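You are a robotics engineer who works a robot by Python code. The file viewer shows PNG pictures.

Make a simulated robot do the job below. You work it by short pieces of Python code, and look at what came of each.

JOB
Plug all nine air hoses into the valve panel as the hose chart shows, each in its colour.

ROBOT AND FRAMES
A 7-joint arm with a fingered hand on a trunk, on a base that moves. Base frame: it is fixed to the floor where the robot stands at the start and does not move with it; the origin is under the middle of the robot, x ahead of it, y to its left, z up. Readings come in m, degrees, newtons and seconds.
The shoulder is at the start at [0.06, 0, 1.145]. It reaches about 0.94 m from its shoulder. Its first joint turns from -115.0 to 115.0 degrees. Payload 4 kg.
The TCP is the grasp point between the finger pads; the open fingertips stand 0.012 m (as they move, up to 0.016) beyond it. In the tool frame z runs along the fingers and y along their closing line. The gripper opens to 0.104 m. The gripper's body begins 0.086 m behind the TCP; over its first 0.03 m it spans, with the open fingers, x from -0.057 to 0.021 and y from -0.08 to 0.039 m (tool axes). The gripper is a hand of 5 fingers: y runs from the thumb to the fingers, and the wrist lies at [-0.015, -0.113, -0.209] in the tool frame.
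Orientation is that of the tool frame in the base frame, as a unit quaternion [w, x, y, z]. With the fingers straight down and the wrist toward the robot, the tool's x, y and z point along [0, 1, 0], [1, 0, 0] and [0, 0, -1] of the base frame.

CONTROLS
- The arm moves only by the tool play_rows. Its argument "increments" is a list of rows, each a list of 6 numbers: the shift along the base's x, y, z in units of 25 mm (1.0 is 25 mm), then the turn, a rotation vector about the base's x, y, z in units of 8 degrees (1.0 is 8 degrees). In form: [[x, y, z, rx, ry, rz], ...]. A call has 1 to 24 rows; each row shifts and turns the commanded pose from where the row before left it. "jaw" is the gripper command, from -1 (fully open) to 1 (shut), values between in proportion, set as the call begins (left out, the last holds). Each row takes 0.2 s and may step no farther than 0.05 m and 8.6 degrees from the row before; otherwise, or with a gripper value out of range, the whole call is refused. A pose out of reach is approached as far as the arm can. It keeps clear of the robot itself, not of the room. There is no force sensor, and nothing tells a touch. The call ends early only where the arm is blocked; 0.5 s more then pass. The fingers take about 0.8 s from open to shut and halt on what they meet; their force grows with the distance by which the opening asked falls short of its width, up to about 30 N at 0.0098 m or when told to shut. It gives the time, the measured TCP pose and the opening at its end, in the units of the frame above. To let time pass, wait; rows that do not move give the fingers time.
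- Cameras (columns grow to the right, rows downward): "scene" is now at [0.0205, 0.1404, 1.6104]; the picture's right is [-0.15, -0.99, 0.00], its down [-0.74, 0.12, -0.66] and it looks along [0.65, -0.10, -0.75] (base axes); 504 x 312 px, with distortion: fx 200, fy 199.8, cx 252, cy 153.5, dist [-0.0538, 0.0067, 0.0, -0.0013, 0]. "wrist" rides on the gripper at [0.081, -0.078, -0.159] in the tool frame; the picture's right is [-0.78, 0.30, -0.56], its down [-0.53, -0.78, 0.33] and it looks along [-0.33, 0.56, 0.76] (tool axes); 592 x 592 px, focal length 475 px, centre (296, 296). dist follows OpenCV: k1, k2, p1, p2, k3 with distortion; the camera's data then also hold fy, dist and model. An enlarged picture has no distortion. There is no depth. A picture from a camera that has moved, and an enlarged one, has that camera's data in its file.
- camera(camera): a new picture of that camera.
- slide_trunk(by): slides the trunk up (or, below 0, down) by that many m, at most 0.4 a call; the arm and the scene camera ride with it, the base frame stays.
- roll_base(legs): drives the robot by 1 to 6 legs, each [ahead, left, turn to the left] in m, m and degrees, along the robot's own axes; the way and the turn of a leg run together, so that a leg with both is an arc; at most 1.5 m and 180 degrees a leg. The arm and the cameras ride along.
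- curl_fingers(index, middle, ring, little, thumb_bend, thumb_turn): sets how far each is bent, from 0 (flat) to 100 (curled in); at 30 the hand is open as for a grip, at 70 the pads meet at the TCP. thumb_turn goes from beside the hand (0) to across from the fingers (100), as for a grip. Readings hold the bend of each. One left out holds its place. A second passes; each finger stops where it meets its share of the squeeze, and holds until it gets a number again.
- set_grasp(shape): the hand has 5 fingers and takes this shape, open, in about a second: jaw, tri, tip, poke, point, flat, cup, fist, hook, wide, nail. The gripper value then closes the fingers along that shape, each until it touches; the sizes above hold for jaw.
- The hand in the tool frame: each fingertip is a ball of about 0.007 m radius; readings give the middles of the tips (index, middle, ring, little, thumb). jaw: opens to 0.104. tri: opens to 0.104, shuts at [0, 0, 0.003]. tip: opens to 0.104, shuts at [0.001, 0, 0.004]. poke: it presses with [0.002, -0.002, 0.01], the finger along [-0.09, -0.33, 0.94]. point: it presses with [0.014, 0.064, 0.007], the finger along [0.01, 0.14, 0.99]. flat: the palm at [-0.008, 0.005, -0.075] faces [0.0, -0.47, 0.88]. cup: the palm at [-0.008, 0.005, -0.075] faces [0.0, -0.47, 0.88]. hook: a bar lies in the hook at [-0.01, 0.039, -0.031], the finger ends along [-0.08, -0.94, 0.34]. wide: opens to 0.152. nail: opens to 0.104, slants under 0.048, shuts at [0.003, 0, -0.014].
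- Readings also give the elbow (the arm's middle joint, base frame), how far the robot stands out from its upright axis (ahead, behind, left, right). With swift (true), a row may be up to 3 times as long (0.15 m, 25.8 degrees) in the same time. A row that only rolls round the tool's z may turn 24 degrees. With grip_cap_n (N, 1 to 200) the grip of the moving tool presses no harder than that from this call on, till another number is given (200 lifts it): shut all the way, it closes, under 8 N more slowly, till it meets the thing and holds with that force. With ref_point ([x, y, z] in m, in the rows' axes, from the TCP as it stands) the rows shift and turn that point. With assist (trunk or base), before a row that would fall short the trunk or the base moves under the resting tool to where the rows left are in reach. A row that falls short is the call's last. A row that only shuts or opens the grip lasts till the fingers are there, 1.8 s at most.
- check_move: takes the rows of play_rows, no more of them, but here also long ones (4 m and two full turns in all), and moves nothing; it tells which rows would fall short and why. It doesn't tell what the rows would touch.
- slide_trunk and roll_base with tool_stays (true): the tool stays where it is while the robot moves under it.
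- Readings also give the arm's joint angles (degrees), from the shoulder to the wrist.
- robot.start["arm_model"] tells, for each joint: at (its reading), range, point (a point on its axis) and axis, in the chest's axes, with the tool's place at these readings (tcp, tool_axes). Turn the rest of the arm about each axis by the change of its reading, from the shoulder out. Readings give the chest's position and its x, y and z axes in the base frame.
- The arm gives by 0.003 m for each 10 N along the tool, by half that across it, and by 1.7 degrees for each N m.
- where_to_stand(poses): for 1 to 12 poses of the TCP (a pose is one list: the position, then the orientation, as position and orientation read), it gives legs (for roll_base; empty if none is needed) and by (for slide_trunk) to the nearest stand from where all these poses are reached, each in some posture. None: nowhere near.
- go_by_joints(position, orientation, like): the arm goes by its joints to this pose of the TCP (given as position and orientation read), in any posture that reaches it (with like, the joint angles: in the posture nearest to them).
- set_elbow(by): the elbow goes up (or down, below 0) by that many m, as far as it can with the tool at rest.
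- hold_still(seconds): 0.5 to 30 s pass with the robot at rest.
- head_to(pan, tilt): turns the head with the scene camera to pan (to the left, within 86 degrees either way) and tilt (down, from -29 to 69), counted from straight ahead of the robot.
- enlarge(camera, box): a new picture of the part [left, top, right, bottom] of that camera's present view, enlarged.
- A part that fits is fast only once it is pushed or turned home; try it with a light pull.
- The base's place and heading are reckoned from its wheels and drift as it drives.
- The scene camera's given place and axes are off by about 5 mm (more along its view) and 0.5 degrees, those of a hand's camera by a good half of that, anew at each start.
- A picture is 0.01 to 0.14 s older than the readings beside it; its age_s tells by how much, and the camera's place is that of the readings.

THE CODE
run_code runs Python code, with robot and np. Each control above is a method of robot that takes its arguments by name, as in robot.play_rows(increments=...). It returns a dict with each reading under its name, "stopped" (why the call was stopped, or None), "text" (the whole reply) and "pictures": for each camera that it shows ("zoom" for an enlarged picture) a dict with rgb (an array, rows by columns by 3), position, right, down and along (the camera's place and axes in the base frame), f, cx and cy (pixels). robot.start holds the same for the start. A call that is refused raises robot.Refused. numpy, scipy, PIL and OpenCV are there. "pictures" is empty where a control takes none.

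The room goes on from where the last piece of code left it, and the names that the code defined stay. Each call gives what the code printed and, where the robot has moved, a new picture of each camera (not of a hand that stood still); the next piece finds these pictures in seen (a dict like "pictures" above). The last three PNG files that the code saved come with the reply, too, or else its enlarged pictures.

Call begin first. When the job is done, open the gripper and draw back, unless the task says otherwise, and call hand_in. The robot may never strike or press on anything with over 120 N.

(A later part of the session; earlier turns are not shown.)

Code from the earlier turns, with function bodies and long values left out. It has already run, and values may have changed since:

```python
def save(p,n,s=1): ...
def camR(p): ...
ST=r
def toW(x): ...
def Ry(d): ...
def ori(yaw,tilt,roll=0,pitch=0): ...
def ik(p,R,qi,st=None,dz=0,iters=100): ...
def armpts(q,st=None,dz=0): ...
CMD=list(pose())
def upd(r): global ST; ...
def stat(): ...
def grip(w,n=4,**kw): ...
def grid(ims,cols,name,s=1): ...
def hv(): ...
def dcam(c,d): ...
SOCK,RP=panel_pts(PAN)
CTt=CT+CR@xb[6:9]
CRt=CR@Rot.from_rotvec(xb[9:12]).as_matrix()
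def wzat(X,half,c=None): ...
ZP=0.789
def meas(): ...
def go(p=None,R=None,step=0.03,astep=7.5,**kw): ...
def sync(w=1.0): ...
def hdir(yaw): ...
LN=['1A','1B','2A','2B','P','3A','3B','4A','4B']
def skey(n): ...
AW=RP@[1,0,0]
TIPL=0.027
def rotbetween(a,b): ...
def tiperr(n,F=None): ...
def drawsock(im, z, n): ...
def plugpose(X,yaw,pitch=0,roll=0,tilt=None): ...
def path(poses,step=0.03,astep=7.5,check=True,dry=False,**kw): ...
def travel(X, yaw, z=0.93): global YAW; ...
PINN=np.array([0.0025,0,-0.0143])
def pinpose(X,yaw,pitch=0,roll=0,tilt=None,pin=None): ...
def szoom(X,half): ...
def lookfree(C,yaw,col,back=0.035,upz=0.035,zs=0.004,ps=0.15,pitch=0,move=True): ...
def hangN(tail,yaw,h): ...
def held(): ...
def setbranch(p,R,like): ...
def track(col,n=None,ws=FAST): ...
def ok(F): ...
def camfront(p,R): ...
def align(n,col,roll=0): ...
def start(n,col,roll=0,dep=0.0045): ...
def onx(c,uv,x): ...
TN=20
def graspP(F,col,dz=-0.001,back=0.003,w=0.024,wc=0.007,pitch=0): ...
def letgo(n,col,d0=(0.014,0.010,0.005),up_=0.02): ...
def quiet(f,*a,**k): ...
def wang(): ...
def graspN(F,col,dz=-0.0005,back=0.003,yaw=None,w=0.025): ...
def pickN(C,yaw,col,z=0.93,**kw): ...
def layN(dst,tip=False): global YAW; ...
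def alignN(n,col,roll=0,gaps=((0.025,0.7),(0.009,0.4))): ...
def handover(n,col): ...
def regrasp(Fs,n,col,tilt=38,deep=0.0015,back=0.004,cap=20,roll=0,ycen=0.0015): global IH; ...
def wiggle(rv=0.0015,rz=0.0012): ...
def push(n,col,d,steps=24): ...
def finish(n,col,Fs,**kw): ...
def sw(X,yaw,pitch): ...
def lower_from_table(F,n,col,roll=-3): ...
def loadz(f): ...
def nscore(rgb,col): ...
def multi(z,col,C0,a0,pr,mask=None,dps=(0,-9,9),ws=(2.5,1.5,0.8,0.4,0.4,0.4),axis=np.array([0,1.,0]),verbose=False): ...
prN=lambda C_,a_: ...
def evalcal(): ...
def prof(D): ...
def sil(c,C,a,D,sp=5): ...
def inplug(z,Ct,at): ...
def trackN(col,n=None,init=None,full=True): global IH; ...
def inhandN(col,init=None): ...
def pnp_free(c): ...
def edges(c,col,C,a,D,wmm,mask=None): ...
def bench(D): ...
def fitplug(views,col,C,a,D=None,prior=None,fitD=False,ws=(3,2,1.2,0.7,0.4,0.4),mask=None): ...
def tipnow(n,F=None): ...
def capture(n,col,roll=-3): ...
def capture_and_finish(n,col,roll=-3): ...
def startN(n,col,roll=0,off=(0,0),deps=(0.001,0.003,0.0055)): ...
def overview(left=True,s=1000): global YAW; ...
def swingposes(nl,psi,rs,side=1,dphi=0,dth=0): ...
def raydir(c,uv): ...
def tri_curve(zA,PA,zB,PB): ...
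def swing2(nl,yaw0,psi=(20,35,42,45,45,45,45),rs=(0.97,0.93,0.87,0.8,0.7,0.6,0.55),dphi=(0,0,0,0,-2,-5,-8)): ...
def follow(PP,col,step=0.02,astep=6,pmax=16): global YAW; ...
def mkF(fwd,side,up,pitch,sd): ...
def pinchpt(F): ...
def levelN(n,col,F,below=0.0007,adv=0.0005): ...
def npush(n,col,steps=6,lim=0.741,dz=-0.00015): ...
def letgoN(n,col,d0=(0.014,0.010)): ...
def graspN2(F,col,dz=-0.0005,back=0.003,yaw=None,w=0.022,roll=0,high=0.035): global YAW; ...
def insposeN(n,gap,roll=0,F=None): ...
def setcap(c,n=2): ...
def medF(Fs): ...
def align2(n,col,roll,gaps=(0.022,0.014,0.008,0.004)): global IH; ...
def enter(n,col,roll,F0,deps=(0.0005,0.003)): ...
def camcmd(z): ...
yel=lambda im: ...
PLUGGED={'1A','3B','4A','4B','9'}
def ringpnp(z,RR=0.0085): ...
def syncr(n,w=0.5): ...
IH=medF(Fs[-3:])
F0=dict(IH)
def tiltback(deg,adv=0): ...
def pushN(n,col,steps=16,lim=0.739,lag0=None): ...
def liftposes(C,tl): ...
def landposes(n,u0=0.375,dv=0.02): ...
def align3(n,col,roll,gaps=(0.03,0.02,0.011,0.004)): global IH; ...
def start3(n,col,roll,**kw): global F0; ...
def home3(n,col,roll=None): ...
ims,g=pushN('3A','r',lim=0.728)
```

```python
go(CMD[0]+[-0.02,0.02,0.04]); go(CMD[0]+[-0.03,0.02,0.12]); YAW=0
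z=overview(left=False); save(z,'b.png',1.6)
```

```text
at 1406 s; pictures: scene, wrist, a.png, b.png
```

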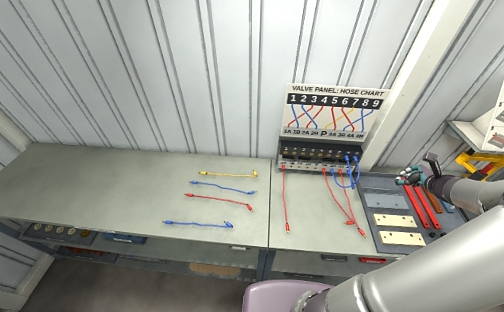

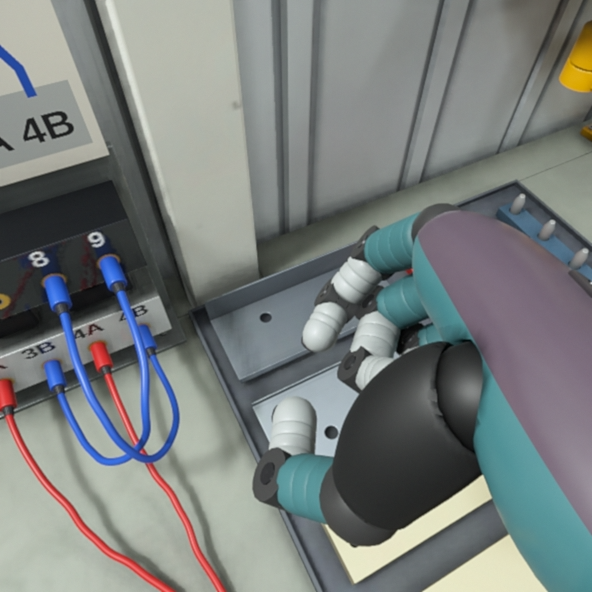

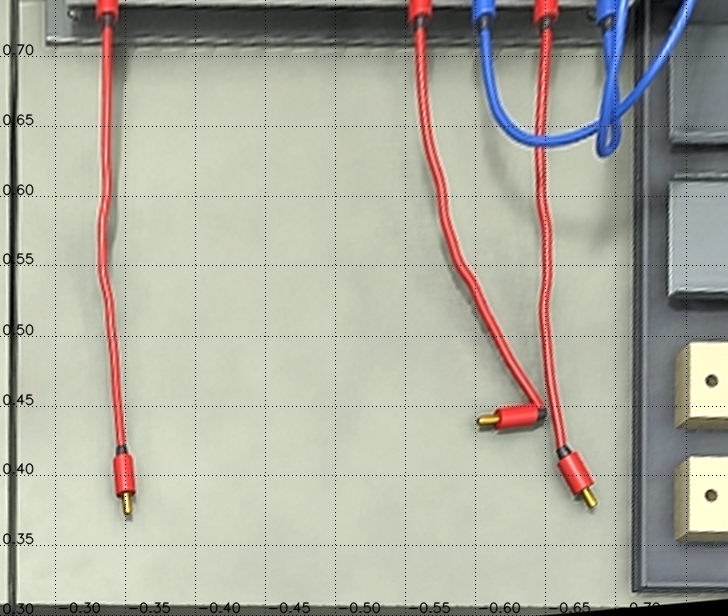

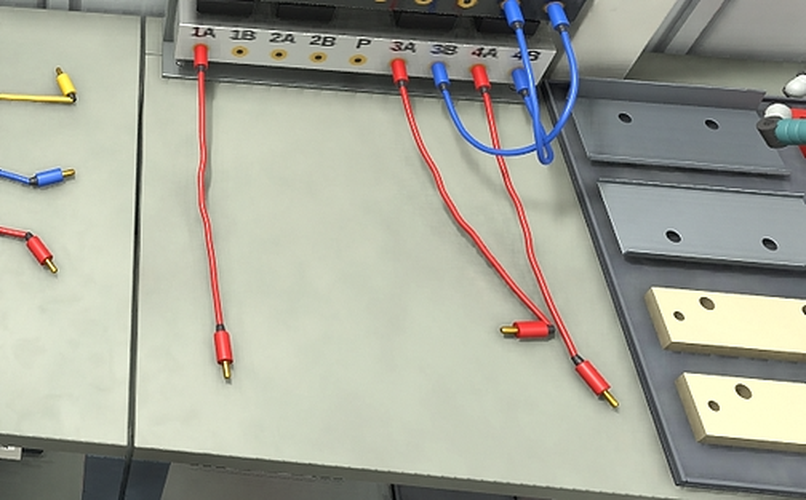

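```python
travel(np.array([0.50,-0.3,0]),80,z=1.05); travel(np.array([0.62,0.05,0]),90,z=1.0); print(stat())
F,F2=pickN([0.658,0.088],90,'y'); setcap(12); print(stat())
tl=np.array([0.662,-0.19,ZP]); LP=liftposes(F['C'],tl)
LP=LP[:5]+[hangN(tl+[-0.015,0.01,0],90,0.335),hangN(tl+[-0.03,0.02,0],90,0.385),hangN([0.50,-0.20,ZP],90,0.39)]
top,LD=landposes('P',u0=0.365,dv=0.065); path(LP+top,dry=True)
grid([F['im'],F2['im']],2,'a.png',0.5)
```

```text
p [0.6205 0.0475 1.0022] err mm [-0.5 -0.  -0.7] deg [-0.5 -0.2  0.1] q [-25.4, 49.0, 11.6, 78.4, -31.0, 4.9, 70.1] w 0.0211 chest z 1.1458
None
plug [0.6608 0.0891 0.7887] yaw 90.8 pitch 0.1 inl 154 157 med 0.012
nail fwd 2.3 side -1.2 up -1.4 | pitch -0.0 side -2.1 | inl 163/178 w 0.0085
nail fwd 2.4 side -1.2 up -1.4 | pitch 1.5 side -2.2 | inl 167/179 w 0.0085
p [0.6614 0.0903 0.7891] err mm [ 0.6  1.6 -0.8] deg [ 0.1 -0.1 -0.3] q [-36.9, 81.7, 1.0, 45.6, -35.8, 14.3, 74.2] w 0.0063 chest z 1.1444
None
every row is in reach
fingertips at the last pose, as now bent (base frame): [[0.556, -0.017, 1.176], [0.561, -0.065, 1.169], [0.561, -0.074, 1.154], [0.562, -0.081, 1.143], [0.536, -0.026, 1.174]] 12
at 1421 s; pictures: scene, wrist, a.png
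```

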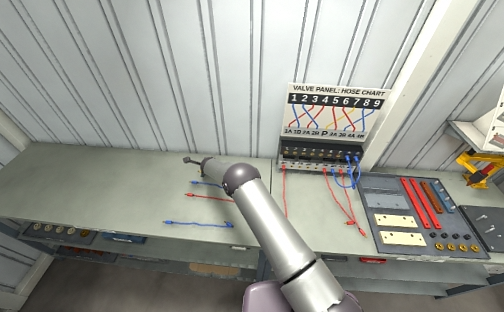

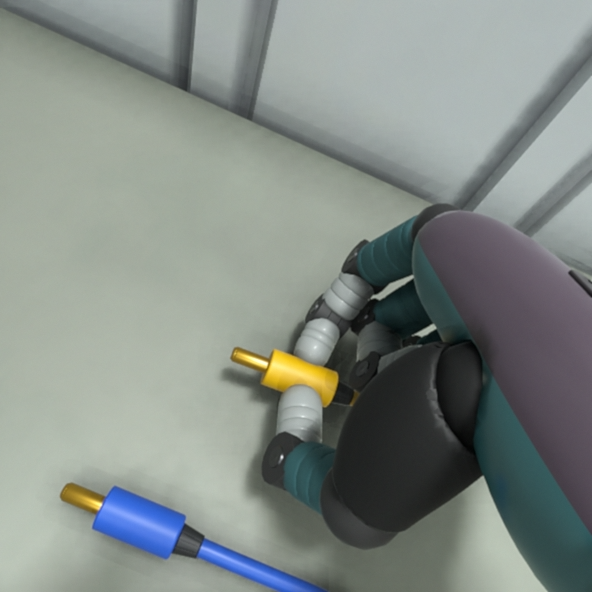

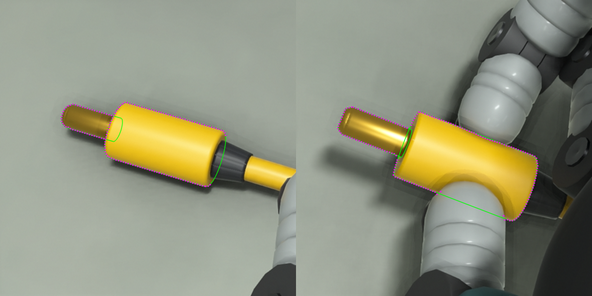

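```python
path(LP,step=0.025); F=trackN('y',full=False); ims=[F['im']]; print(stat()); assert held()
path(top,step=0.025); upd(robot.hold_still(seconds=1.2)); F=trackN('y',full=False); ims.append(F['im']); YAW=65; print(stat())
z=szoom([0.40,-0.45,0.88],90); save(z,'b.png',1.4); grid(ims,2,'a.png',0.4); path(LD,dry=True)
```

```text
nail fwd 2.3 side -1.3 up -2.3 | pitch 3.4 side -1.9 | inl 153/173 w 0.0065
p [ 0.5    -0.1443  1.1763] err mm [-0.   1.7  1. ] deg [-0.3  0.2 -0.4] q [35.8, 31.1, 46.5, 121.9, -61.0, -47.7, 104.0] w 0.0065 chest z 1.1451
None
nail fwd 2.4 side -1.5 up -2.2 | pitch 3.1 side -1.5 | inl 144/173 w 0.0066
p [ 0.3842 -0.3848  1.1711] err mm [-1.6  0.4  1.6] deg [ 0.2  0.  -0.1] q [71.6, 7.5, 26.7, 144.6, -79.5, -73.5, 113.0] w 0.0066 chest z 1.1459
None
every row is in reach
fingertips at the last pose, as now bent (base frame): [[0.808, 0.093, 0.84], [0.779, 0.081, 0.876], [0.764, 0.069, 0.876], [0.754, 0.063, 0.875], [0.791, 0.109, 0.84]] 7
at 1438 s; pictures: scene, wrist, b.png, a.png
```

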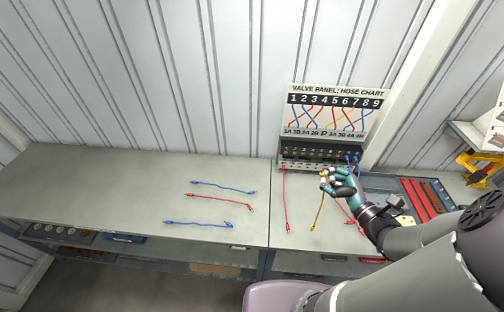

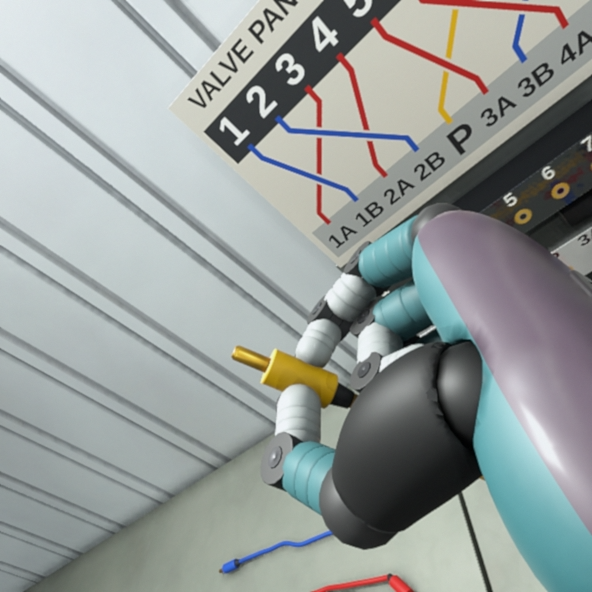

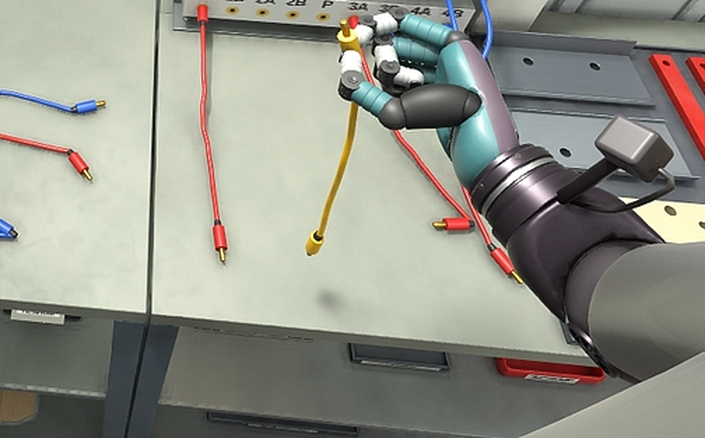

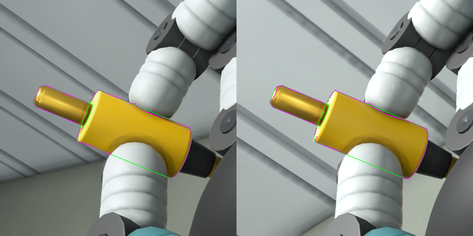

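```python
path(LD[:4],step=0.02); F=trackN('y',full=False); ims=[F['im']]; assert held()
path(LD[4:],step=0.02); F=trackN('y'); ims.append(F['im']); YAW=0; print(stat())
def syncr(n,w=0.5):
    c=sync(w); c=camcmd(c); z=camcmd(wzat(SOCK[skey(n)]+[0,0.04,0],170,c)); d,used=ringpnp(z)
    if len(used)<2:
        z=dict(c); d2,used2=ringpnp(z)
        if len(used2)>len(used): d,used=d2,used2
        else: z=camcmd(z)
    c2=dcam(z,d); R=camR(c2)@CRt.T; p=c2['position']-R@CTt; dp=(p+R@PINN)-(CMD[0]+CMD[1]@PINN); CMD[:]=[p,R]
    print('  rings',used,'pinch corr',(dp*1e3).round(1)); return dp
TWU=19
g,ims2=start3('P','y',-4); print(g); grid(ims+ims2,4,'a.png',0.5)
```

```text
nail fwd 2.4 side -1.6 up -2.0 | pitch 3.6 side -2.4 | inl 148/175 w 0.0066
nail fwd 2.4 side -1.5 up -2.1 | pitch 3.6 side -2.7 | inl 156/177 w 0.0066
p [ 0.6486 -0.4862  0.8264] err mm [-0.4  0.3  2.1] deg [ 0.  -0.1 -0.2] q [15.2, 65.7, 23.3, 83.9, 86.0, -52.9, -14.8] w 0.0066 chest z 1.1444
None
  rings ['2B', 'P'] pinch corr [-0.6  0.1  0.6]
nail fwd 2.4 side -1.6 up -1.9 | pitch 3.0 side -2.4 | inl 161/177 w 0.0066
  tip rel socket u -31.1 v 0.8 z 1.4 | yaw -0.5 pitch 6.2
  rings ['4', '5'] pinch corr [0.  0.7 0.3]
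nail fwd 2.4 side -1.7 up -1.8 | pitch 2.9 side -2.4 | inl 161/176 w 0.0066
  tip rel socket u -20.0 v 0.7 z 0.3 | yaw -0.1 pitch 6.0
  rings ['4', '5'] pinch corr [-0.4 -0.1 -0.4]
nail fwd 2.4 side -1.6 up -2.0 | pitch 3.1 side -2.5 | inl 159/177 w 0.0066
  tip rel socket u -11.4 v -0.1 z -0.4 | yaw 0.1 pitch 6.2
nail fwd 2.4 side -1.5 up -2.2 | pitch 3.6 side -2.7 | inl 154/177 w 0.0066
  tip rel socket u -4.1 v -0.0 z -0.1 | yaw 0.3 pitch 6.6
use fwd 2.4 up -2.0 pitch 3.1 side -2.5 camfront at 3mm 0.724
nail fwd 2.5 side -1.4 up -2.3 | pitch 4.2 side -2.8 | inl 99/123 w 0.0069
  cmd 0.5 depth [1.2 0.8 0.2] lag [ 0.7  0.8 -0. ]
nail fwd 2.2 side -1.4 up -2.3 | pitch 3.6 side -2.2 | inl 102/124 w 0.0070
  cmd 3.0 depth [2.2 0.4 0.7] lag [-0.5  0.7  0.8]
True
at 1453 s; pictures: scene, wrist, a.png
```

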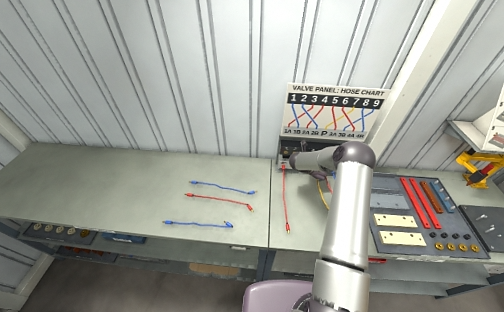

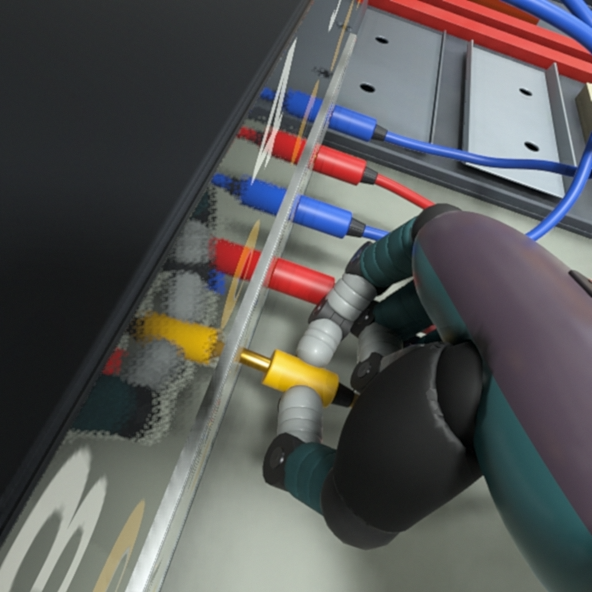

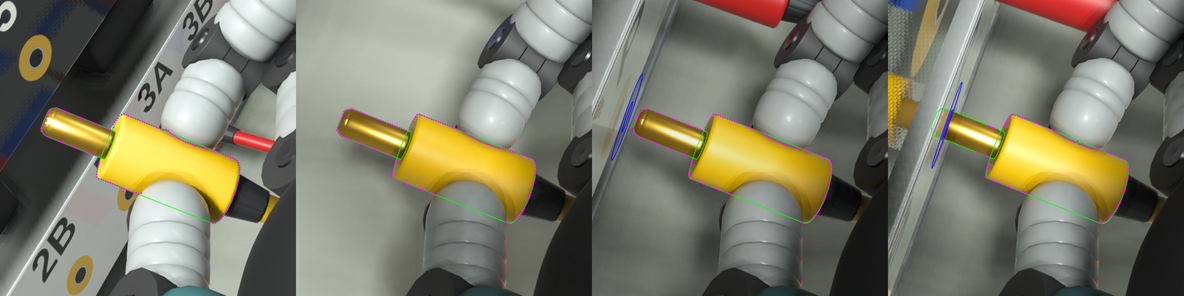

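```python
def home3(n,col):
    ims=[levelN(n,col,F0,adv=0.0012,below=0.0003)]
    tl=np.degrees(np.arctan2(CMD[1][0,2],-CMD[1][2,2])); want=27 if n in LN else 25
    if tl<want-1: tiltback(want-tl,0.0005); quiet(trackN,col,n)
    setcap(30,3); im2,g=pushN(n,col,steps=26,lim=0.73); ims+=im2[-2:]
    if not g: return None,ims
    PLUGGED.add(n); Fs=letgoN(n,col,d0=(0.014,)); ims.append(Fs['im']); return Fs,ims
Fs,ims=home3('P','y'); grid(ims,4,'c.png',0.5); print(stat())
if Fs is not None:
    go(CMD[0]+[-0.02,0.02,0.04]); go(CMD[0]+[-0.03,0.02,0.12]); YAW=0
    z=overview(left=False)
```

```text
pinch off axis v -0.0 z -3.1
nail fwd 1.7 side -1.3 up -2.8 | pitch -0.1 side -3.7 | inl 106/125 w 0.0070
  depth [ 3.5  0.5 -0.8] lag [-0.   0.3 -1.3] world pitch 2.9 yaw 1.0
5.3/-0.1[f1.3 u-3.3 p-7 s-2] 6.5/0.2[f1.3 u-3.3 p-6 s-1] 7.1/1.1[f1.2 u-3.3 p-6 s-2] 8.6/1.1[f1.2 u-3.3 p-6 s-2] 9.1/1.9[f1.0 u-3.4 p-5 s-2] 9.6/2.9[f1.0 u-3.4 p-5 s-2] 11.1/2.1[f0.3 u-3.1 p-5 s-2] 12.7/2.0[f0.2 u-3.3 p-5 s-3] 14.3/1.8[f0.2 u-3.5 p-5 s-3] 15.8/2.7[f1.9 u4.9 p-6 s-3] t15.7/4.8[f3.2 u10.8 p-8 s-2]
P depth 13.7 v 0.1 z 0.4 yaw 0.3 pitch 1.8 inl 90/90
p [ 0.6539 -0.5006  0.8612] err mm [ 0.7  0.9 -1.3] deg [-0.  0. -0.] q [16.2, 60.4, 20.6, 90.6, 75.9, -48.9, -0.2] w 0.0212 chest z 1.1441
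None
at 1478 s; pictures: scene, wrist, c.png, a.png
```

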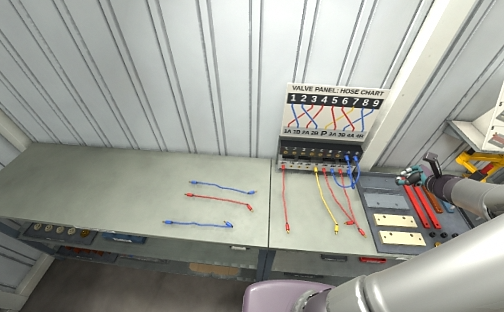

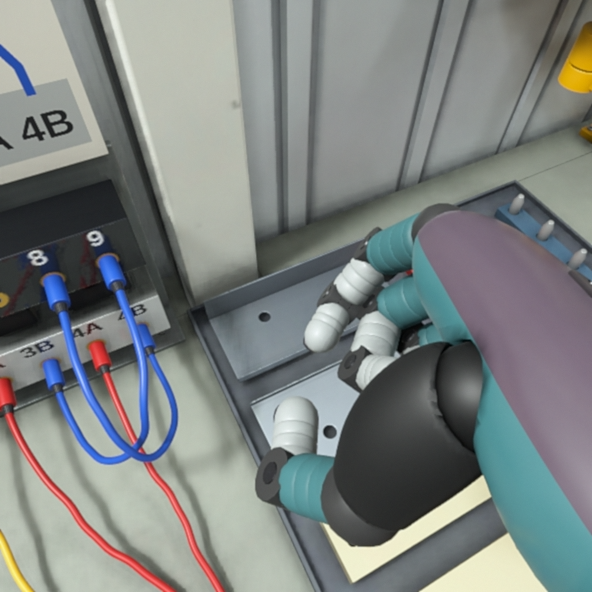

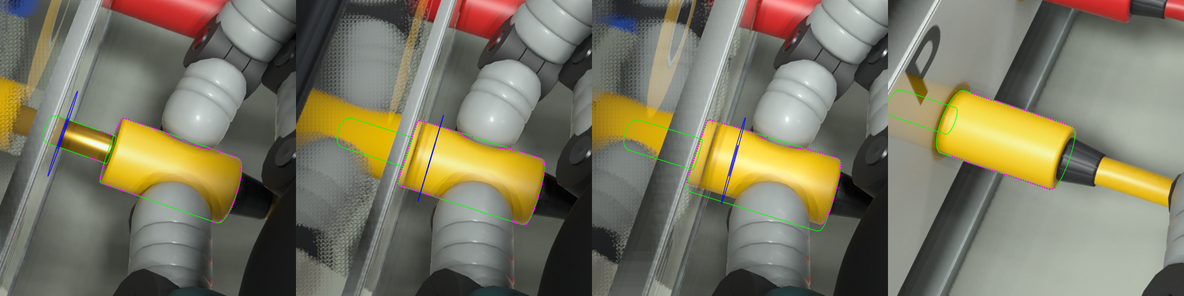

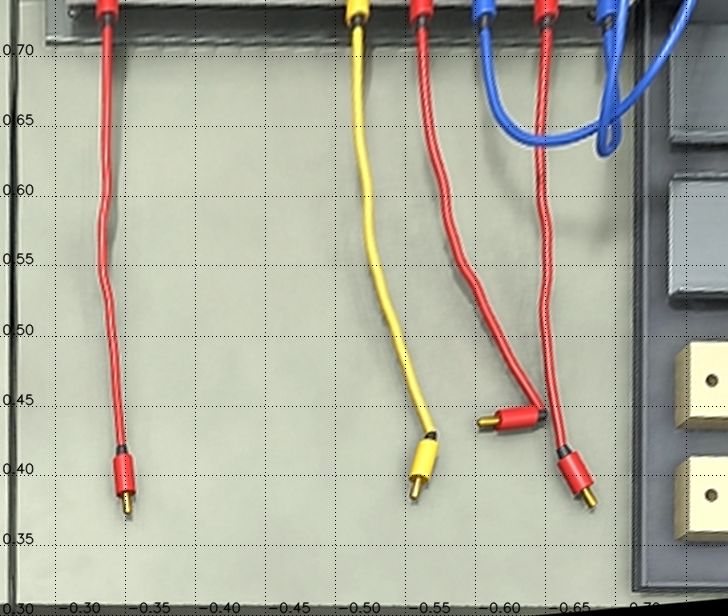

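```python
def picktail(C,yaw,col,roll=0,lookyaw=None,dyaw=0):
    C=np.array([C[0],C[1],ZP]); ly=lookyaw if lookyaw is not None else min(yaw,145)
    if ST['shape']!='nail': upd(robot.set_grasp(shape='nail')); grip(0.022,n=3,grip_cap_n=200)
    if abs(ly-YAW)>60: travel(C-hdir(ly)*0.04,(ly+YAW)/2,z=1.0)
    travel(C-hdir(ly)*0.04,ly,z=0.92); go(*plugpose(C-hdir(ly)*0.04+[0,0,0.045],ly))
    F=lookfree(C,yaw,col,zs=0.0007,move=False)
    if not(F['inl']>0.8*F['n'] and F['inl']>70): save(F['im'],'a.png'); raise Exception('bad fit')
    F1,F2=graspN2(F,col,roll=roll,yaw=F['yaw']+dyaw); assert held() and F2['inl']>90
    return F,F2
F,F2=picktail([0.408,-0.563],167,'y',dyaw=-2); setcap(14); grid([F['im'],F2['im']],2,'a.png',0.5); print(stat())
```

```text
plug [ 0.4106 -0.5618  0.7888] yaw 163.9 pitch -0.3 inl 152 156 med 0.016
lag [-0.3 -0.1  1.1] [0.2 0.6 0.7]
nail fwd 3.2 side -1.0 up -0.4 | pitch 0.1 side -5.0 | inl 178/182 w 0.0086
nail fwd 3.2 side -1.0 up -0.6 | pitch 0.3 side -4.6 | inl 178/181 w 0.0085
p [ 0.4111 -0.5604  0.7902] err mm [-0.   1.4  0.2] deg [-0.2  0.3  0.2] q [33.2, 68.6, -6.7, 78.1, -143.2, -70.5, 52.7] w 0.0082 chest z 1.1444
None
at 1491 s; pictures: scene, wrist, a.png
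```

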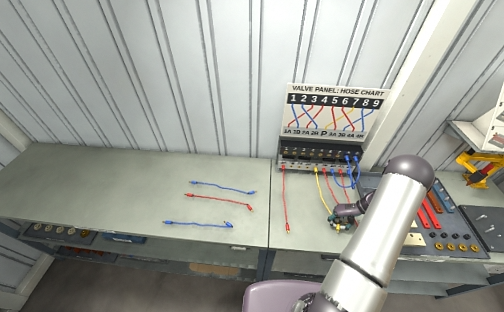

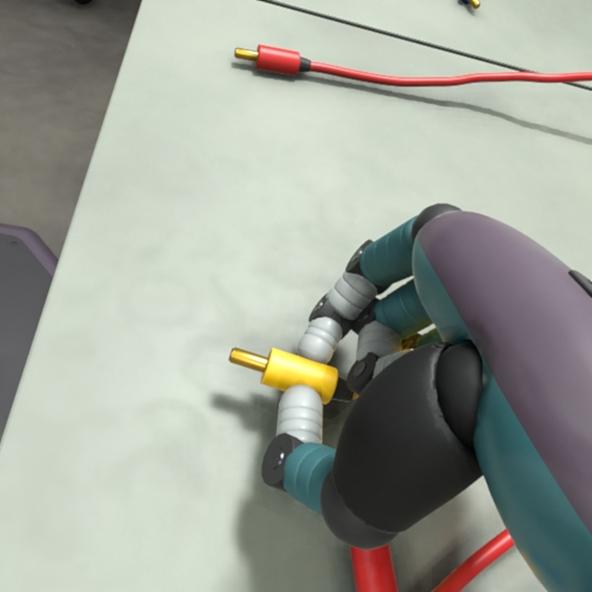

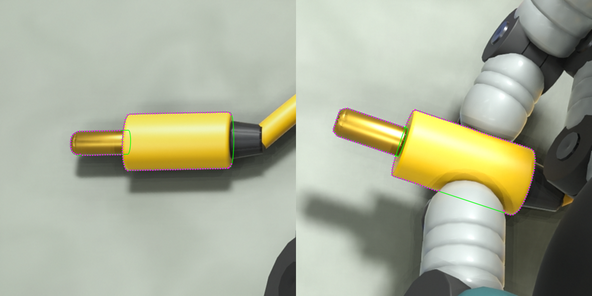

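```python
setcap(18)
v7=SOCK[skey('7')][1]
SW=[pinpose([0.41,-0.535,0.835],162,pitch=2),pinpose([0.404,-0.47,0.845],160,pitch=4)]+swing2('P',160)
ims,g=follow(SW,'y'); print(stat())
if g:
    PP=[pinpose([0.65,-0.445,0.95],6,pitch=12),pinpose([0.65,-0.498,0.955],0,pitch=9),pinpose([0.65,-0.54,0.95],0,pitch=6,roll=-2),pinpose([0.65,v7,0.94],0,pitch=3,roll=-5)]
    ims2,g=follow(PP,'y',step=0.015,astep=5); ims+=ims2
z=szoom([0.6,-0.56,0.88],55); save(z,'b.png',1.5); grid(ims[-6:],6,'a.png',0.3)
```

```text
nail fwd 3.3 side -0.9 up -0.9 | pitch 1.0 side -4.5 | inl 174/178 w 0.0074
nail fwd 3.3 side -0.9 up -0.9 | pitch 0.9 side -4.4 | inl 174/178 w 0.0074
nail fwd 3.3 side -0.9 up -1.0 | pitch 1.2 side -4.9 | inl 169/178 w 0.0074
nail fwd 3.3 side -1.0 up -0.9 | pitch 1.2 side -4.6 | inl 172/177 w 0.0074
nail fwd 3.4 side -1.1 up -0.7 | pitch 2.0 side -4.5 | inl 168/177 w 0.0074
nail fwd 3.4 side -1.0 up -0.7 | pitch 2.4 side -4.2 | inl 172/177 w 0.0074
nail fwd 3.4 side -1.1 up -1.4 | pitch 2.4 side -4.7 | inl 163/178 w 0.0070
nail fwd 3.5 side -1.0 up -1.3 | pitch 2.3 side -3.4 | inl 163/178 w 0.0070
nail fwd 3.5 side -1.0 up -1.4 | pitch 2.3 side -3.3 | inl 163/177 w 0.0070
p [ 0.6549 -0.3908  0.927 ] err mm [-0.8  1.2 -0.8] deg [ 0.1 -0.1 -0. ] q [-19.3, 48.7, -17.0, 101.7, 66.2, -21.9, 24.6] w 0.007 chest z 1.145
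None
nail fwd 3.5 side -1.0 up -1.2 | pitch 2.7 side -3.4 | inl 166/178 w 0.0070
nail fwd 3.5 side -1.1 up -1.1 | pitch 3.1 side -3.7 | inl 152/176 w 0.0070
nail fwd 3.5 side -1.0 up -1.1 | pitch 3.6 side -3.3 | inl 163/178 w 0.0070
nail fwd 3.3 side -1.1 up -1.2 | pitch 4.5 side -4.2 | inl 154/177 w 0.0070
at 1511 s; pictures: scene, wrist, b.png, a.png
```

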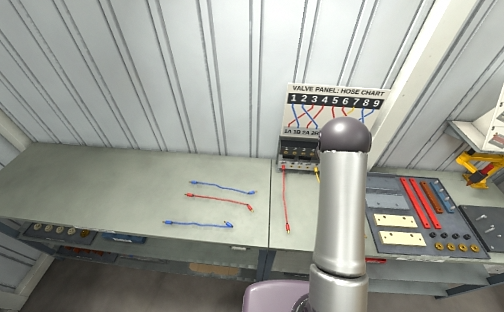

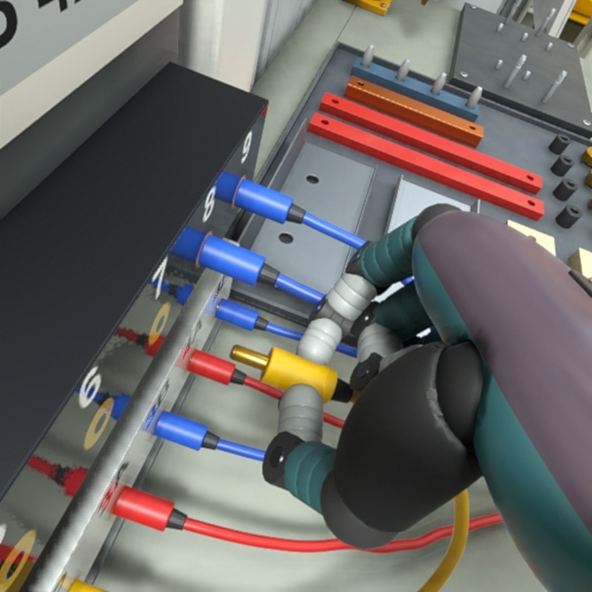

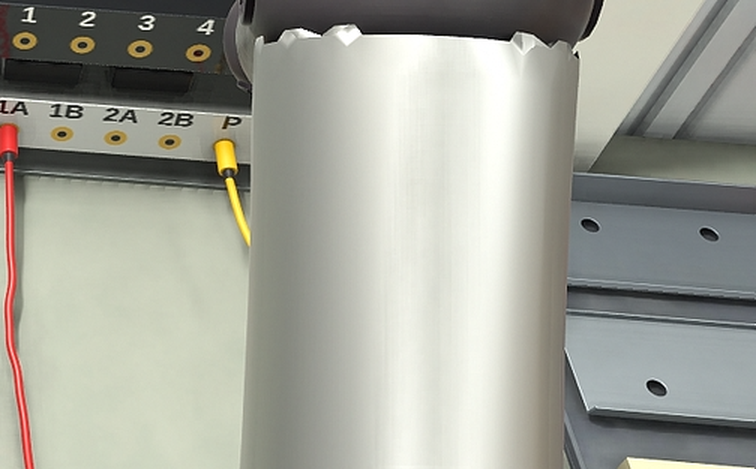

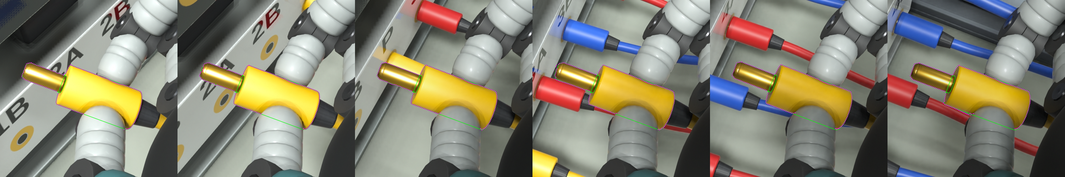

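```python
def insposeN(n,gap,roll=0,F=None):
    F=F or IH; teff=TN-F['pitch']; tw=max(TWU,min(23,teff+4)); nose=max(0,tw-teff)
    aw=RP@Ry(-nose)@[1,0,0]; R0=RP@ori(0,teff,roll,pitch=nose); R=rotbetween(R0@F['a'],aw)@R0
    tip=SOCK[skey(n)]-AW*gap
    return tip-R@(F['C']+F['a']*TIPL),R
TWU=19
g,ims=start3('7','y',-5,gaps=(0.034,0.026,0.012,0.004)); print(g)
if g: Fs,ims2=home3('7','y'); ims+=ims2
grid(ims,3,'a.png',0.5); print(stat())
```

```text
rings [] pinch corr [0. 0. 0.]
nail fwd 3.4 side -1.2 up -1.2 | pitch 4.6 side -3.3 | inl 161/178 w 0.0071
  tip rel socket u -33.9 v 0.2 z 0.2 | yaw -0.8 pitch 4.2
  rings [] pinch corr [0. 0. 0.]
nail fwd 3.4 side -1.1 up -1.3 | pitch 4.8 side -3.5 | inl 158/178 w 0.0070
  tip rel socket u -26.0 v 0.0 z -0.0 | yaw 0.2 pitch 4.1
nail fwd 3.5 side -1.2 up -1.2 | pitch 4.1 side -3.3 | inl 157/177 w 0.0070
  tip rel socket u -11.9 v -0.0 z -0.2 | yaw -0.2 pitch 3.3
nail fwd 3.5 side -1.2 up -1.2 | pitch 3.9 side -3.4 | inl 158/177 w 0.0070
  tip rel socket u -4.0 v 0.1 z -0.1 | yaw 0.1 pitch 3.8
use fwd 3.5 up -1.2 pitch 4.1 side -3.4 camfront at 3mm 0.733
nail fwd 3.4 side -0.7 up -1.9 | pitch 5.2 side -3.5 | inl 115/123 w 0.0076
  cmd 0.5 depth [-1.3 -1.2 -1.2] lag [-1.7 -0.6 -1.1]
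nail fwd 3.4 side -0.8 up -1.7 | pitch 5.8 side -4.1 | inl 111/120 w 0.0076
  cmd 3.0 depth [ 2.1  0.2 -0.6] lag [-0.7  0.3 -1. ]
True
  pinch off axis v -0.0 z -2.1
nail fwd 3.0 side -1.0 up -1.6 | pitch 2.3 side -5.1 | inl 112/124 w 0.0076
  depth [ 2.4  0.1 -0.3] lag [-1.4 -0.3 -0.8] world pitch 2.1 yaw 1.5
5.1/-0.0[f2.4 u-2.2 p-4 s-2] 5.4/1.2[f2.4 u-2.0 p-4 s-2] 7.5/0.6[f2.4 u-2.1 p-4 s-3] 7.9/1.7[f2.4 u-2.1 p-4 s-3] 8.1/2.9[f2.2 u-2.2 p-5 s-3] 8.4/4.0[f2.2 u-2.3 p-5 s-3] w11.0/1.2[f2.0 u-2.0 p-5 s-4] t10.0/3.8[f2.2 u-1.9 p-5 s-4] w10.1/3.6[f2.1 u-1.8 p-5 s-4] 10.8/4.1[f1.7 u-1.9 p-6 s-5] w11.7/3.3[f1.9 u-1.9 p-5 s-4] 13.4/3.1[f1.9 u-1.7 p-5 s-4] 15.5/3.6[f3.7 u6.9 p-5 s-4]
7 depth 14.2 v 0.9 z 0.0 yaw 0.1 pitch 1.3 inl 87/88
p [ 0.6542 -0.5838  0.9623] err mm [ 0.1 -1.2 -1.2] deg [ 0.   0.1 -0. ] q [-1.3, 47.1, -17.0, 91.4, 109.7, -22.2, -23.3] w 0.0217 chest z 1.1437
None
at 1540 s; pictures: scene, wrist, a.png
```

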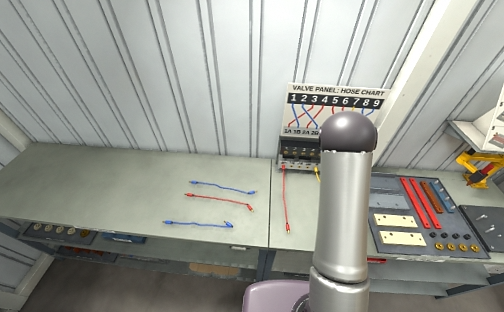

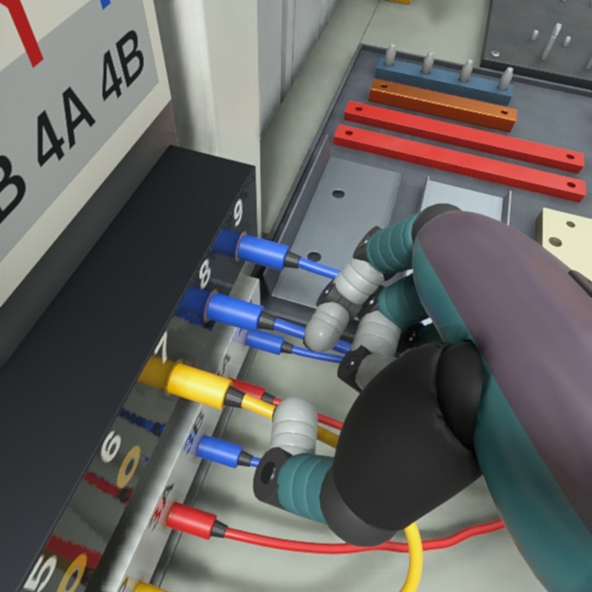

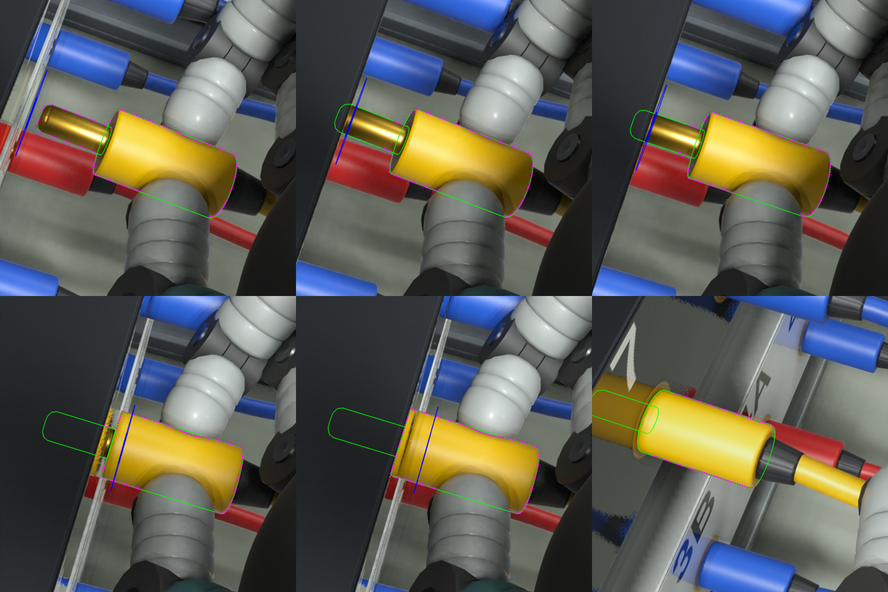

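```python
go(CMD[0]+[-0.02,0.02,0.04]); go(CMD[0]+[-0.08,0.0,0.05]); YAW=0
travel(np.array([0.47,-0.62,0]),45,z=1.03); print(stat())
if ST['joint angles'][5]>5 or ST['joint angles'][4]>30: setbranch(*plugpose([0.47,-0.62,1.03],45),[50,45,25,105,-60,-30,50])
F,F2=picktail([0.441,-0.63],97,'r'); setcap(10)
path([pinpose([0.44,-0.625,0.825],99),pinpose([0.42,-0.55,0.825],110),pinpose([0.415,-0.485,0.82],122),pinpose([0.415,-0.485,ZP+0.001],122)],step=0.012); YAW=122
grip(0.024,n=3,grip_cap_n=200); go(CMD[0]+[0,0,0.015],step=0.008); go(CMD[0]+[0,0,0.1])
z=overview(left=False)
```

```text
p [ 0.4696 -0.6239  1.0343] err mm [ 0.7 -1.4  1.4] deg [ 0.3 -0.1  0. ] q [95.9, 39.6, 61.7, 117.5, -30.5, 2.4, 33.7] w 0.0217 chest z 1.1445
None
plug [ 0.4412 -0.628   0.7889] yaw 96.7 pitch -0.4 inl 145 150 med 0.020
lag [-0.6 -0.3  0.6] [ 0.3 -0.3  1.8]
nail fwd 2.5 side 1.2 up 1.4 | pitch 21.4 side 12.8 | inl 172/178 w 0.0123
nail fwd 2.3 side 0.3 up 1.4 | pitch 25.0 side 6.2 | inl 169/175 w 0.0104
at 1571 s; pictures: scene, wrist, a.png
```

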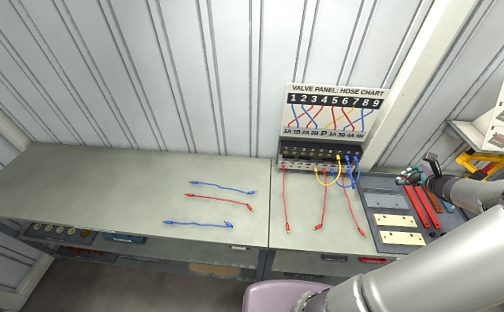

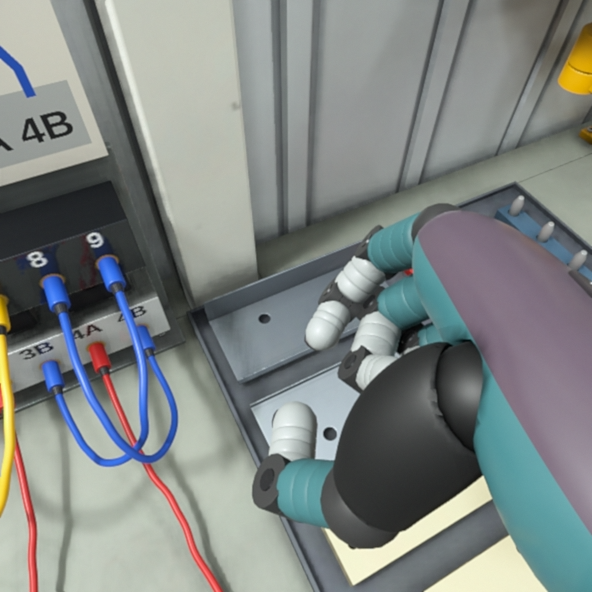

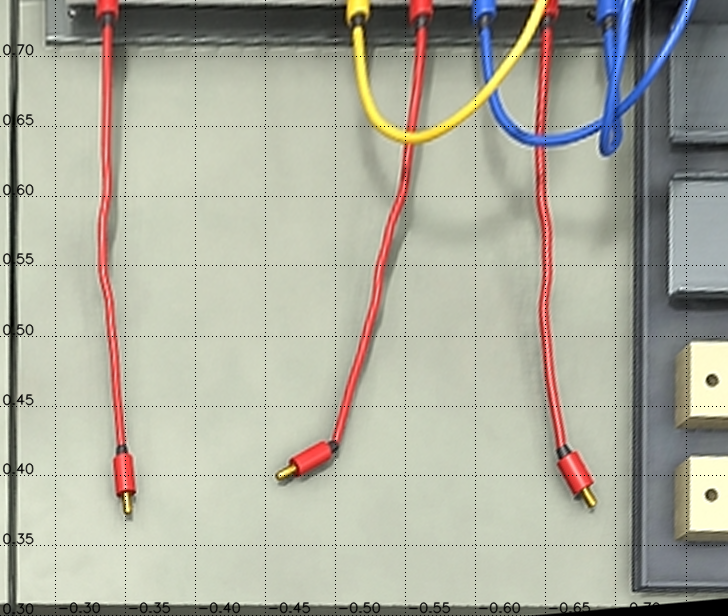

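```python
C=np.array([0.401,-0.671,ZP])
travel(C-hdir(27)*0.04,27,z=0.93); print(stat()); go(*plugpose(C-hdir(27)*0.04+[0,0,0.045],27,tilt=25))
F=lookfree(C,207,'r',zs=0.0007,move=False); assert F['inl']>90
yw=F['yaw']-180; R=ori(yw,TN,roll=-2); G=F['C'].copy(); G[2]=ZP+0.0003
grip(0.022,n=2,grip_cap_n=200); go(G+[0,0,0.03]-R@PINN,R); sync(0.5); go(G+[0,0,0.008]-R@PINN,R,step=0.01); go(G+[0,0,-0.0005]-R@PINN,R,step=0.005); print((meas()[1]-CMD[0])*1e3)
setcap(6,5); go(CMD[0]+[0,0,0.015],step=0.008); z1=wzat(G+[0,0,0.015],90); print(ST['grip_width']); YAW=yw
grid([F['im'],z1['rgb']],2,'a.png',0.5); print(stat())
```

```text
p [ 0.3629 -0.6896  0.9331] err mm [-0.7  1.6  0.2] deg [0.1 0.4 0.2] q [75.7, 36.6, 15.7, 126.8, -44.9, -29.4, 56.7] w 0.024 chest z 1.1447
None
plug [ 0.4023 -0.6702  0.7885] yaw 209.0 pitch 0.1 inl 156 169 med 0.017
[ 0.3308 -0.2651  0.805 ]
0.0086
p [ 0.4048 -0.6702  0.7893] err mm [ 0.1 -0.8 -0.2] deg [ 0.2  0.2 -0. ] q [46.0, 58.8, 0.4, 117.5, -9.0, -39.4, 30.4] w 0.0086 chest z 1.1454
None
at 1581 s; pictures: scene, wrist, a.png
```

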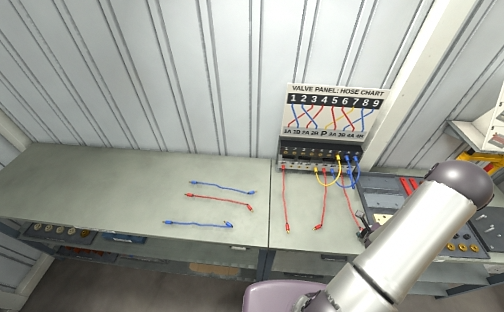

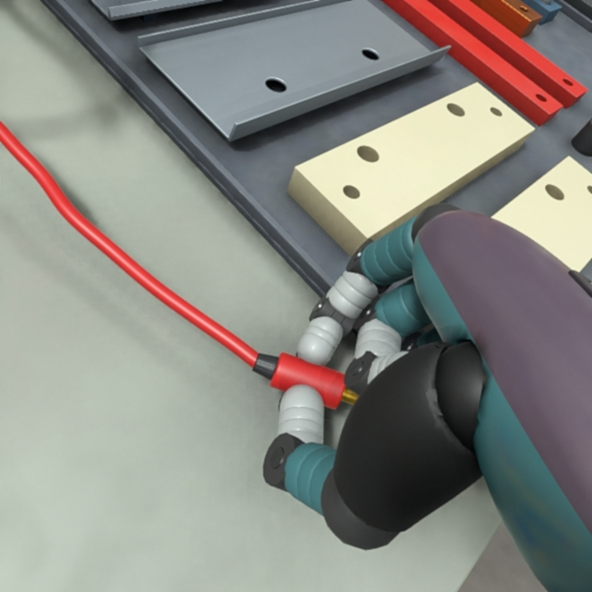

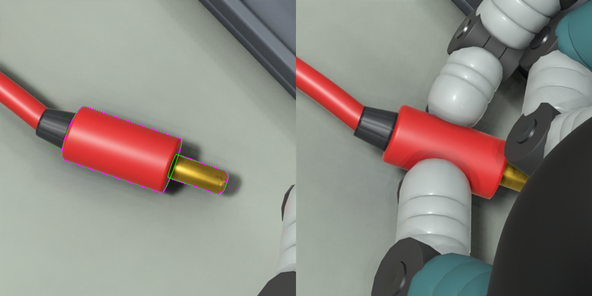

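```python
path([pinpose([0.402,-0.63,0.806],0),pinpose([0.405,-0.59,0.803],-32),pinpose([0.405,-0.59,ZP+0.0005],-32)],step=0.012); YAW=-32
grip(0.024,n=3,grip_cap_n=200); go(CMD[0]+[0,0,0.015],step=0.008); go(CMD[0]+[0,0,0.1])
travel(np.array([0.45,-0.6,0]),45,z=1.03); print(stat())
if ST['joint angles'][5]>5 or ST['joint angles'][4]>30: setbranch(*plugpose([0.45,-0.6,1.03],45),[50,45,25,105,-60,-30,50])
F,F2=picktail([0.405,-0.59],148,'r'); setcap(18); grid([F['im'],F2['im']],2,'a.png',0.5); print(stat())
```

```text
p [ 0.4492 -0.6045  1.032 ] err mm [ 0.3 -2.1 -0.9] deg [ 0.4  0.  -0.3] q [98.8, 36.6, 63.4, 122.7, -42.1, -0.2, 46.7] w 0.0244 chest z 1.1452
None
plug [ 0.4002 -0.595   0.7888] yaw 169.2 pitch -0.1 inl 157 161 med 0.014
lag [-1.  -0.7 -0.3] [ 0.9 -1.   0.9]
nail fwd 3.9 side -1.0 up -0.4 | pitch -0.0 side -1.8 | inl 177/180 w 0.0088
nail fwd 3.9 side -0.8 up -0.5 | pitch 0.1 side -1.5 | inl 174/179 w 0.0084
p [ 0.3993 -0.5949  0.7892] err mm [-1.4  0.2 -0.8] deg [-0.1 -0.  -0. ] q [76.1, 98.3, 74.3, 73.0, -54.0, 86.7, -81.6] w 0.0078 chest z 1.1368
None
at 1606 s; pictures: scene, wrist, a.png
```

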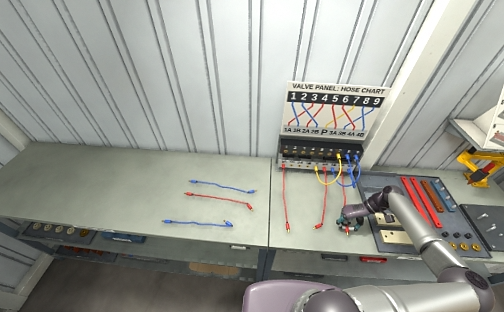

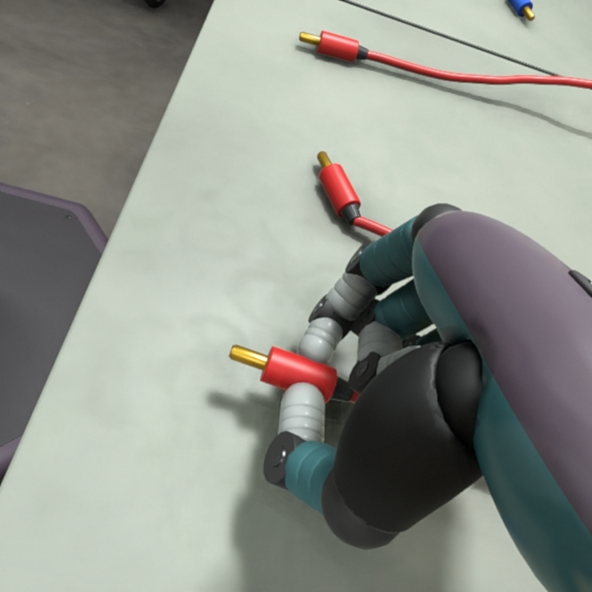

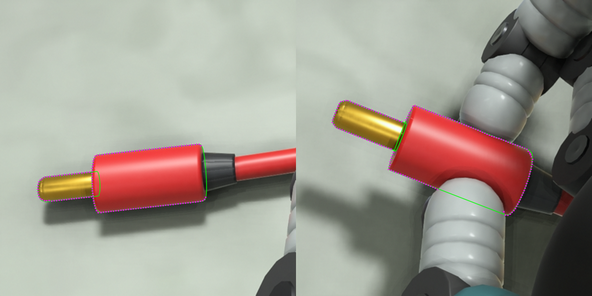

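```python
print('elbow',toW(ST['elbow']).round(3))
SW=[pinpose([0.402,-0.59,0.835],166,pitch=2)]+swing2('4A',165,psi=(25,38,44,47,47,47,47),rs=(0.96,0.92,0.86,0.79,0.69,0.6,0.55))
q=np.array(ST['joint angles'])
for p,R in SW+[pinpose([0.65,-0.54,0.94],0)]:
    q,e=ik(p,R,q); print(p.round(3),q.round(0),round(e,4),np.array(armpts(q)[3]).round(2))
path(SW,dry=True)
```

```text
elbow [ 0.129 -0.71   1.09 ]
[ 0.399 -0.589  0.821] [ 77.  96.  76.  75. -51.  88. -76.] 0.0 [ 0.12 -0.72  1.1 ]
[ 0.424 -0.517  0.872] [ 80.  94.  77.  83. -41.  75. -43.] 0.0 [ 0.11 -0.72  1.11]
[ 0.458 -0.499  0.918] [ 80.  96.  79.  81. -30.  72. -28.] 0.0 [ 0.11 -0.72  1.1 ]
[ 0.509 -0.487  0.95 ] [ 86.  97.  79.  91. -26.  48. -12.] 0.0 [ 0.07 -0.72  1.09]
[ 0.562 -0.487  0.964] [ 87.  88.  72. 106. -26.   6.   5.] 0.0 [ 0.06 -0.73  1.15]
[ 0.615 -0.497  0.956] [ 63.  60.  51. 112.   2. -31.  16.] 0.0 [ 0.19 -0.65  1.31]
[ 0.646 -0.512  0.941] [ 41.  52.  37. 105.  36. -37.   7.] 0.0 [ 0.25 -0.56  1.35]
[ 0.655 -0.522  0.931] [ 34.  51.  31. 100.  52. -37.  -1.] 0.0 [ 0.27 -0.53  1.36]
[ 0.653 -0.54   0.926] [ 23.  54.  27.  83.  98. -54. -36.] 0.0 [ 0.31 -0.49  1.34]
every row is in reach
fingertips at the last pose, as now bent (base frame): [[0.84, 0.07, 0.945], [0.812, 0.042, 0.971], [0.802, 0.028, 0.966], [0.795, 0.018, 0.963], [0.818, 0.078, 0.945]] 13
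at 1606 s; pictures: scene, wrist
```

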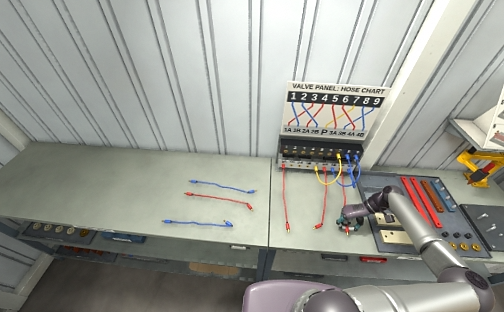

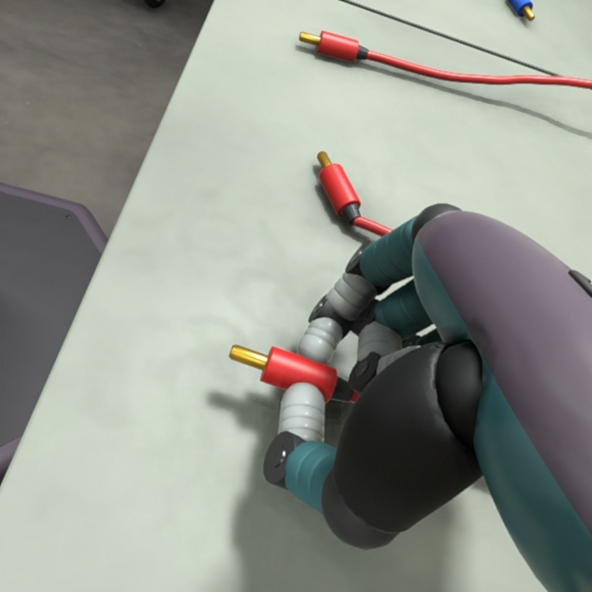

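```python
ims,g=follow(SW[:5],'r'); print(stat(),toW(ST['elbow']).round(2))
if g:
    ims2,g=follow(SW[5:]+[pinpose([0.648,-0.535,0.941],4,pitch=7,roll=-3)],'r',step=0.018); ims+=ims2
print(stat(),toW(ST['elbow']).round(2)); z=szoom([0.6,-0.56,0.88],55); save(z,'b.png',1.5); grid(ims[-6:],6,'a.png',0.3)
```

```text
nail fwd 3.4 side -0.9 up -0.5 | pitch 1.4 side -4.1 | inl 163/176 w 0.0078
nail fwd 3.4 side -0.9 up -0.7 | pitch 0.9 side -4.2 | inl 163/175 w 0.0078
nail fwd 3.7 side -1.1 up -0.4 | pitch 1.0 side -2.8 | inl 158/175 w 0.0071
nail fwd 3.9 side -1.0 up -0.8 | pitch 2.1 side -2.6 | inl 160/175 w 0.0070
nail fwd 4.0 side -0.9 up -1.0 | pitch 3.1 side -2.4 | inl 155/174 w 0.0069
p [ 0.5605 -0.4875  0.9638] err mm [-1.7 -0.7 -0.3] deg [ 0.   0.2 -0.1] q [87.2, 86.9, 71.1, 106.7, -17.4, 6.1, -3.4] w 0.0069 chest z 1.1368
None [ 0.07 -0.72  1.16]
nail fwd 4.1 side -0.9 up -1.1 | pitch 2.5 side -1.7 | inl 149/175 w 0.0069
nail fwd 4.1 side -0.9 up -1.3 | pitch 3.1 side -1.7 | inl 154/176 w 0.0069
nail fwd 4.1 side -1.0 up -1.1 | pitch 2.5 side -1.2 | inl 153/174 w 0.0069
nail fwd 3.9 side -0.8 up -1.3 | pitch 4.3 side -2.5 | inl 158/176 w 0.0069
p [ 0.6511 -0.5359  0.9268] err mm [-1.2 -0.4 -0.3] deg [0.  0.2 0.1] q [32.8, 57.7, 40.4, 91.3, 75.3, -59.0, -22.8] w 0.0069 chest z 1.1439
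None [ 0.29 -0.54  1.33]
at 1621 s; pictures: scene, wrist, b.png, a.png
```

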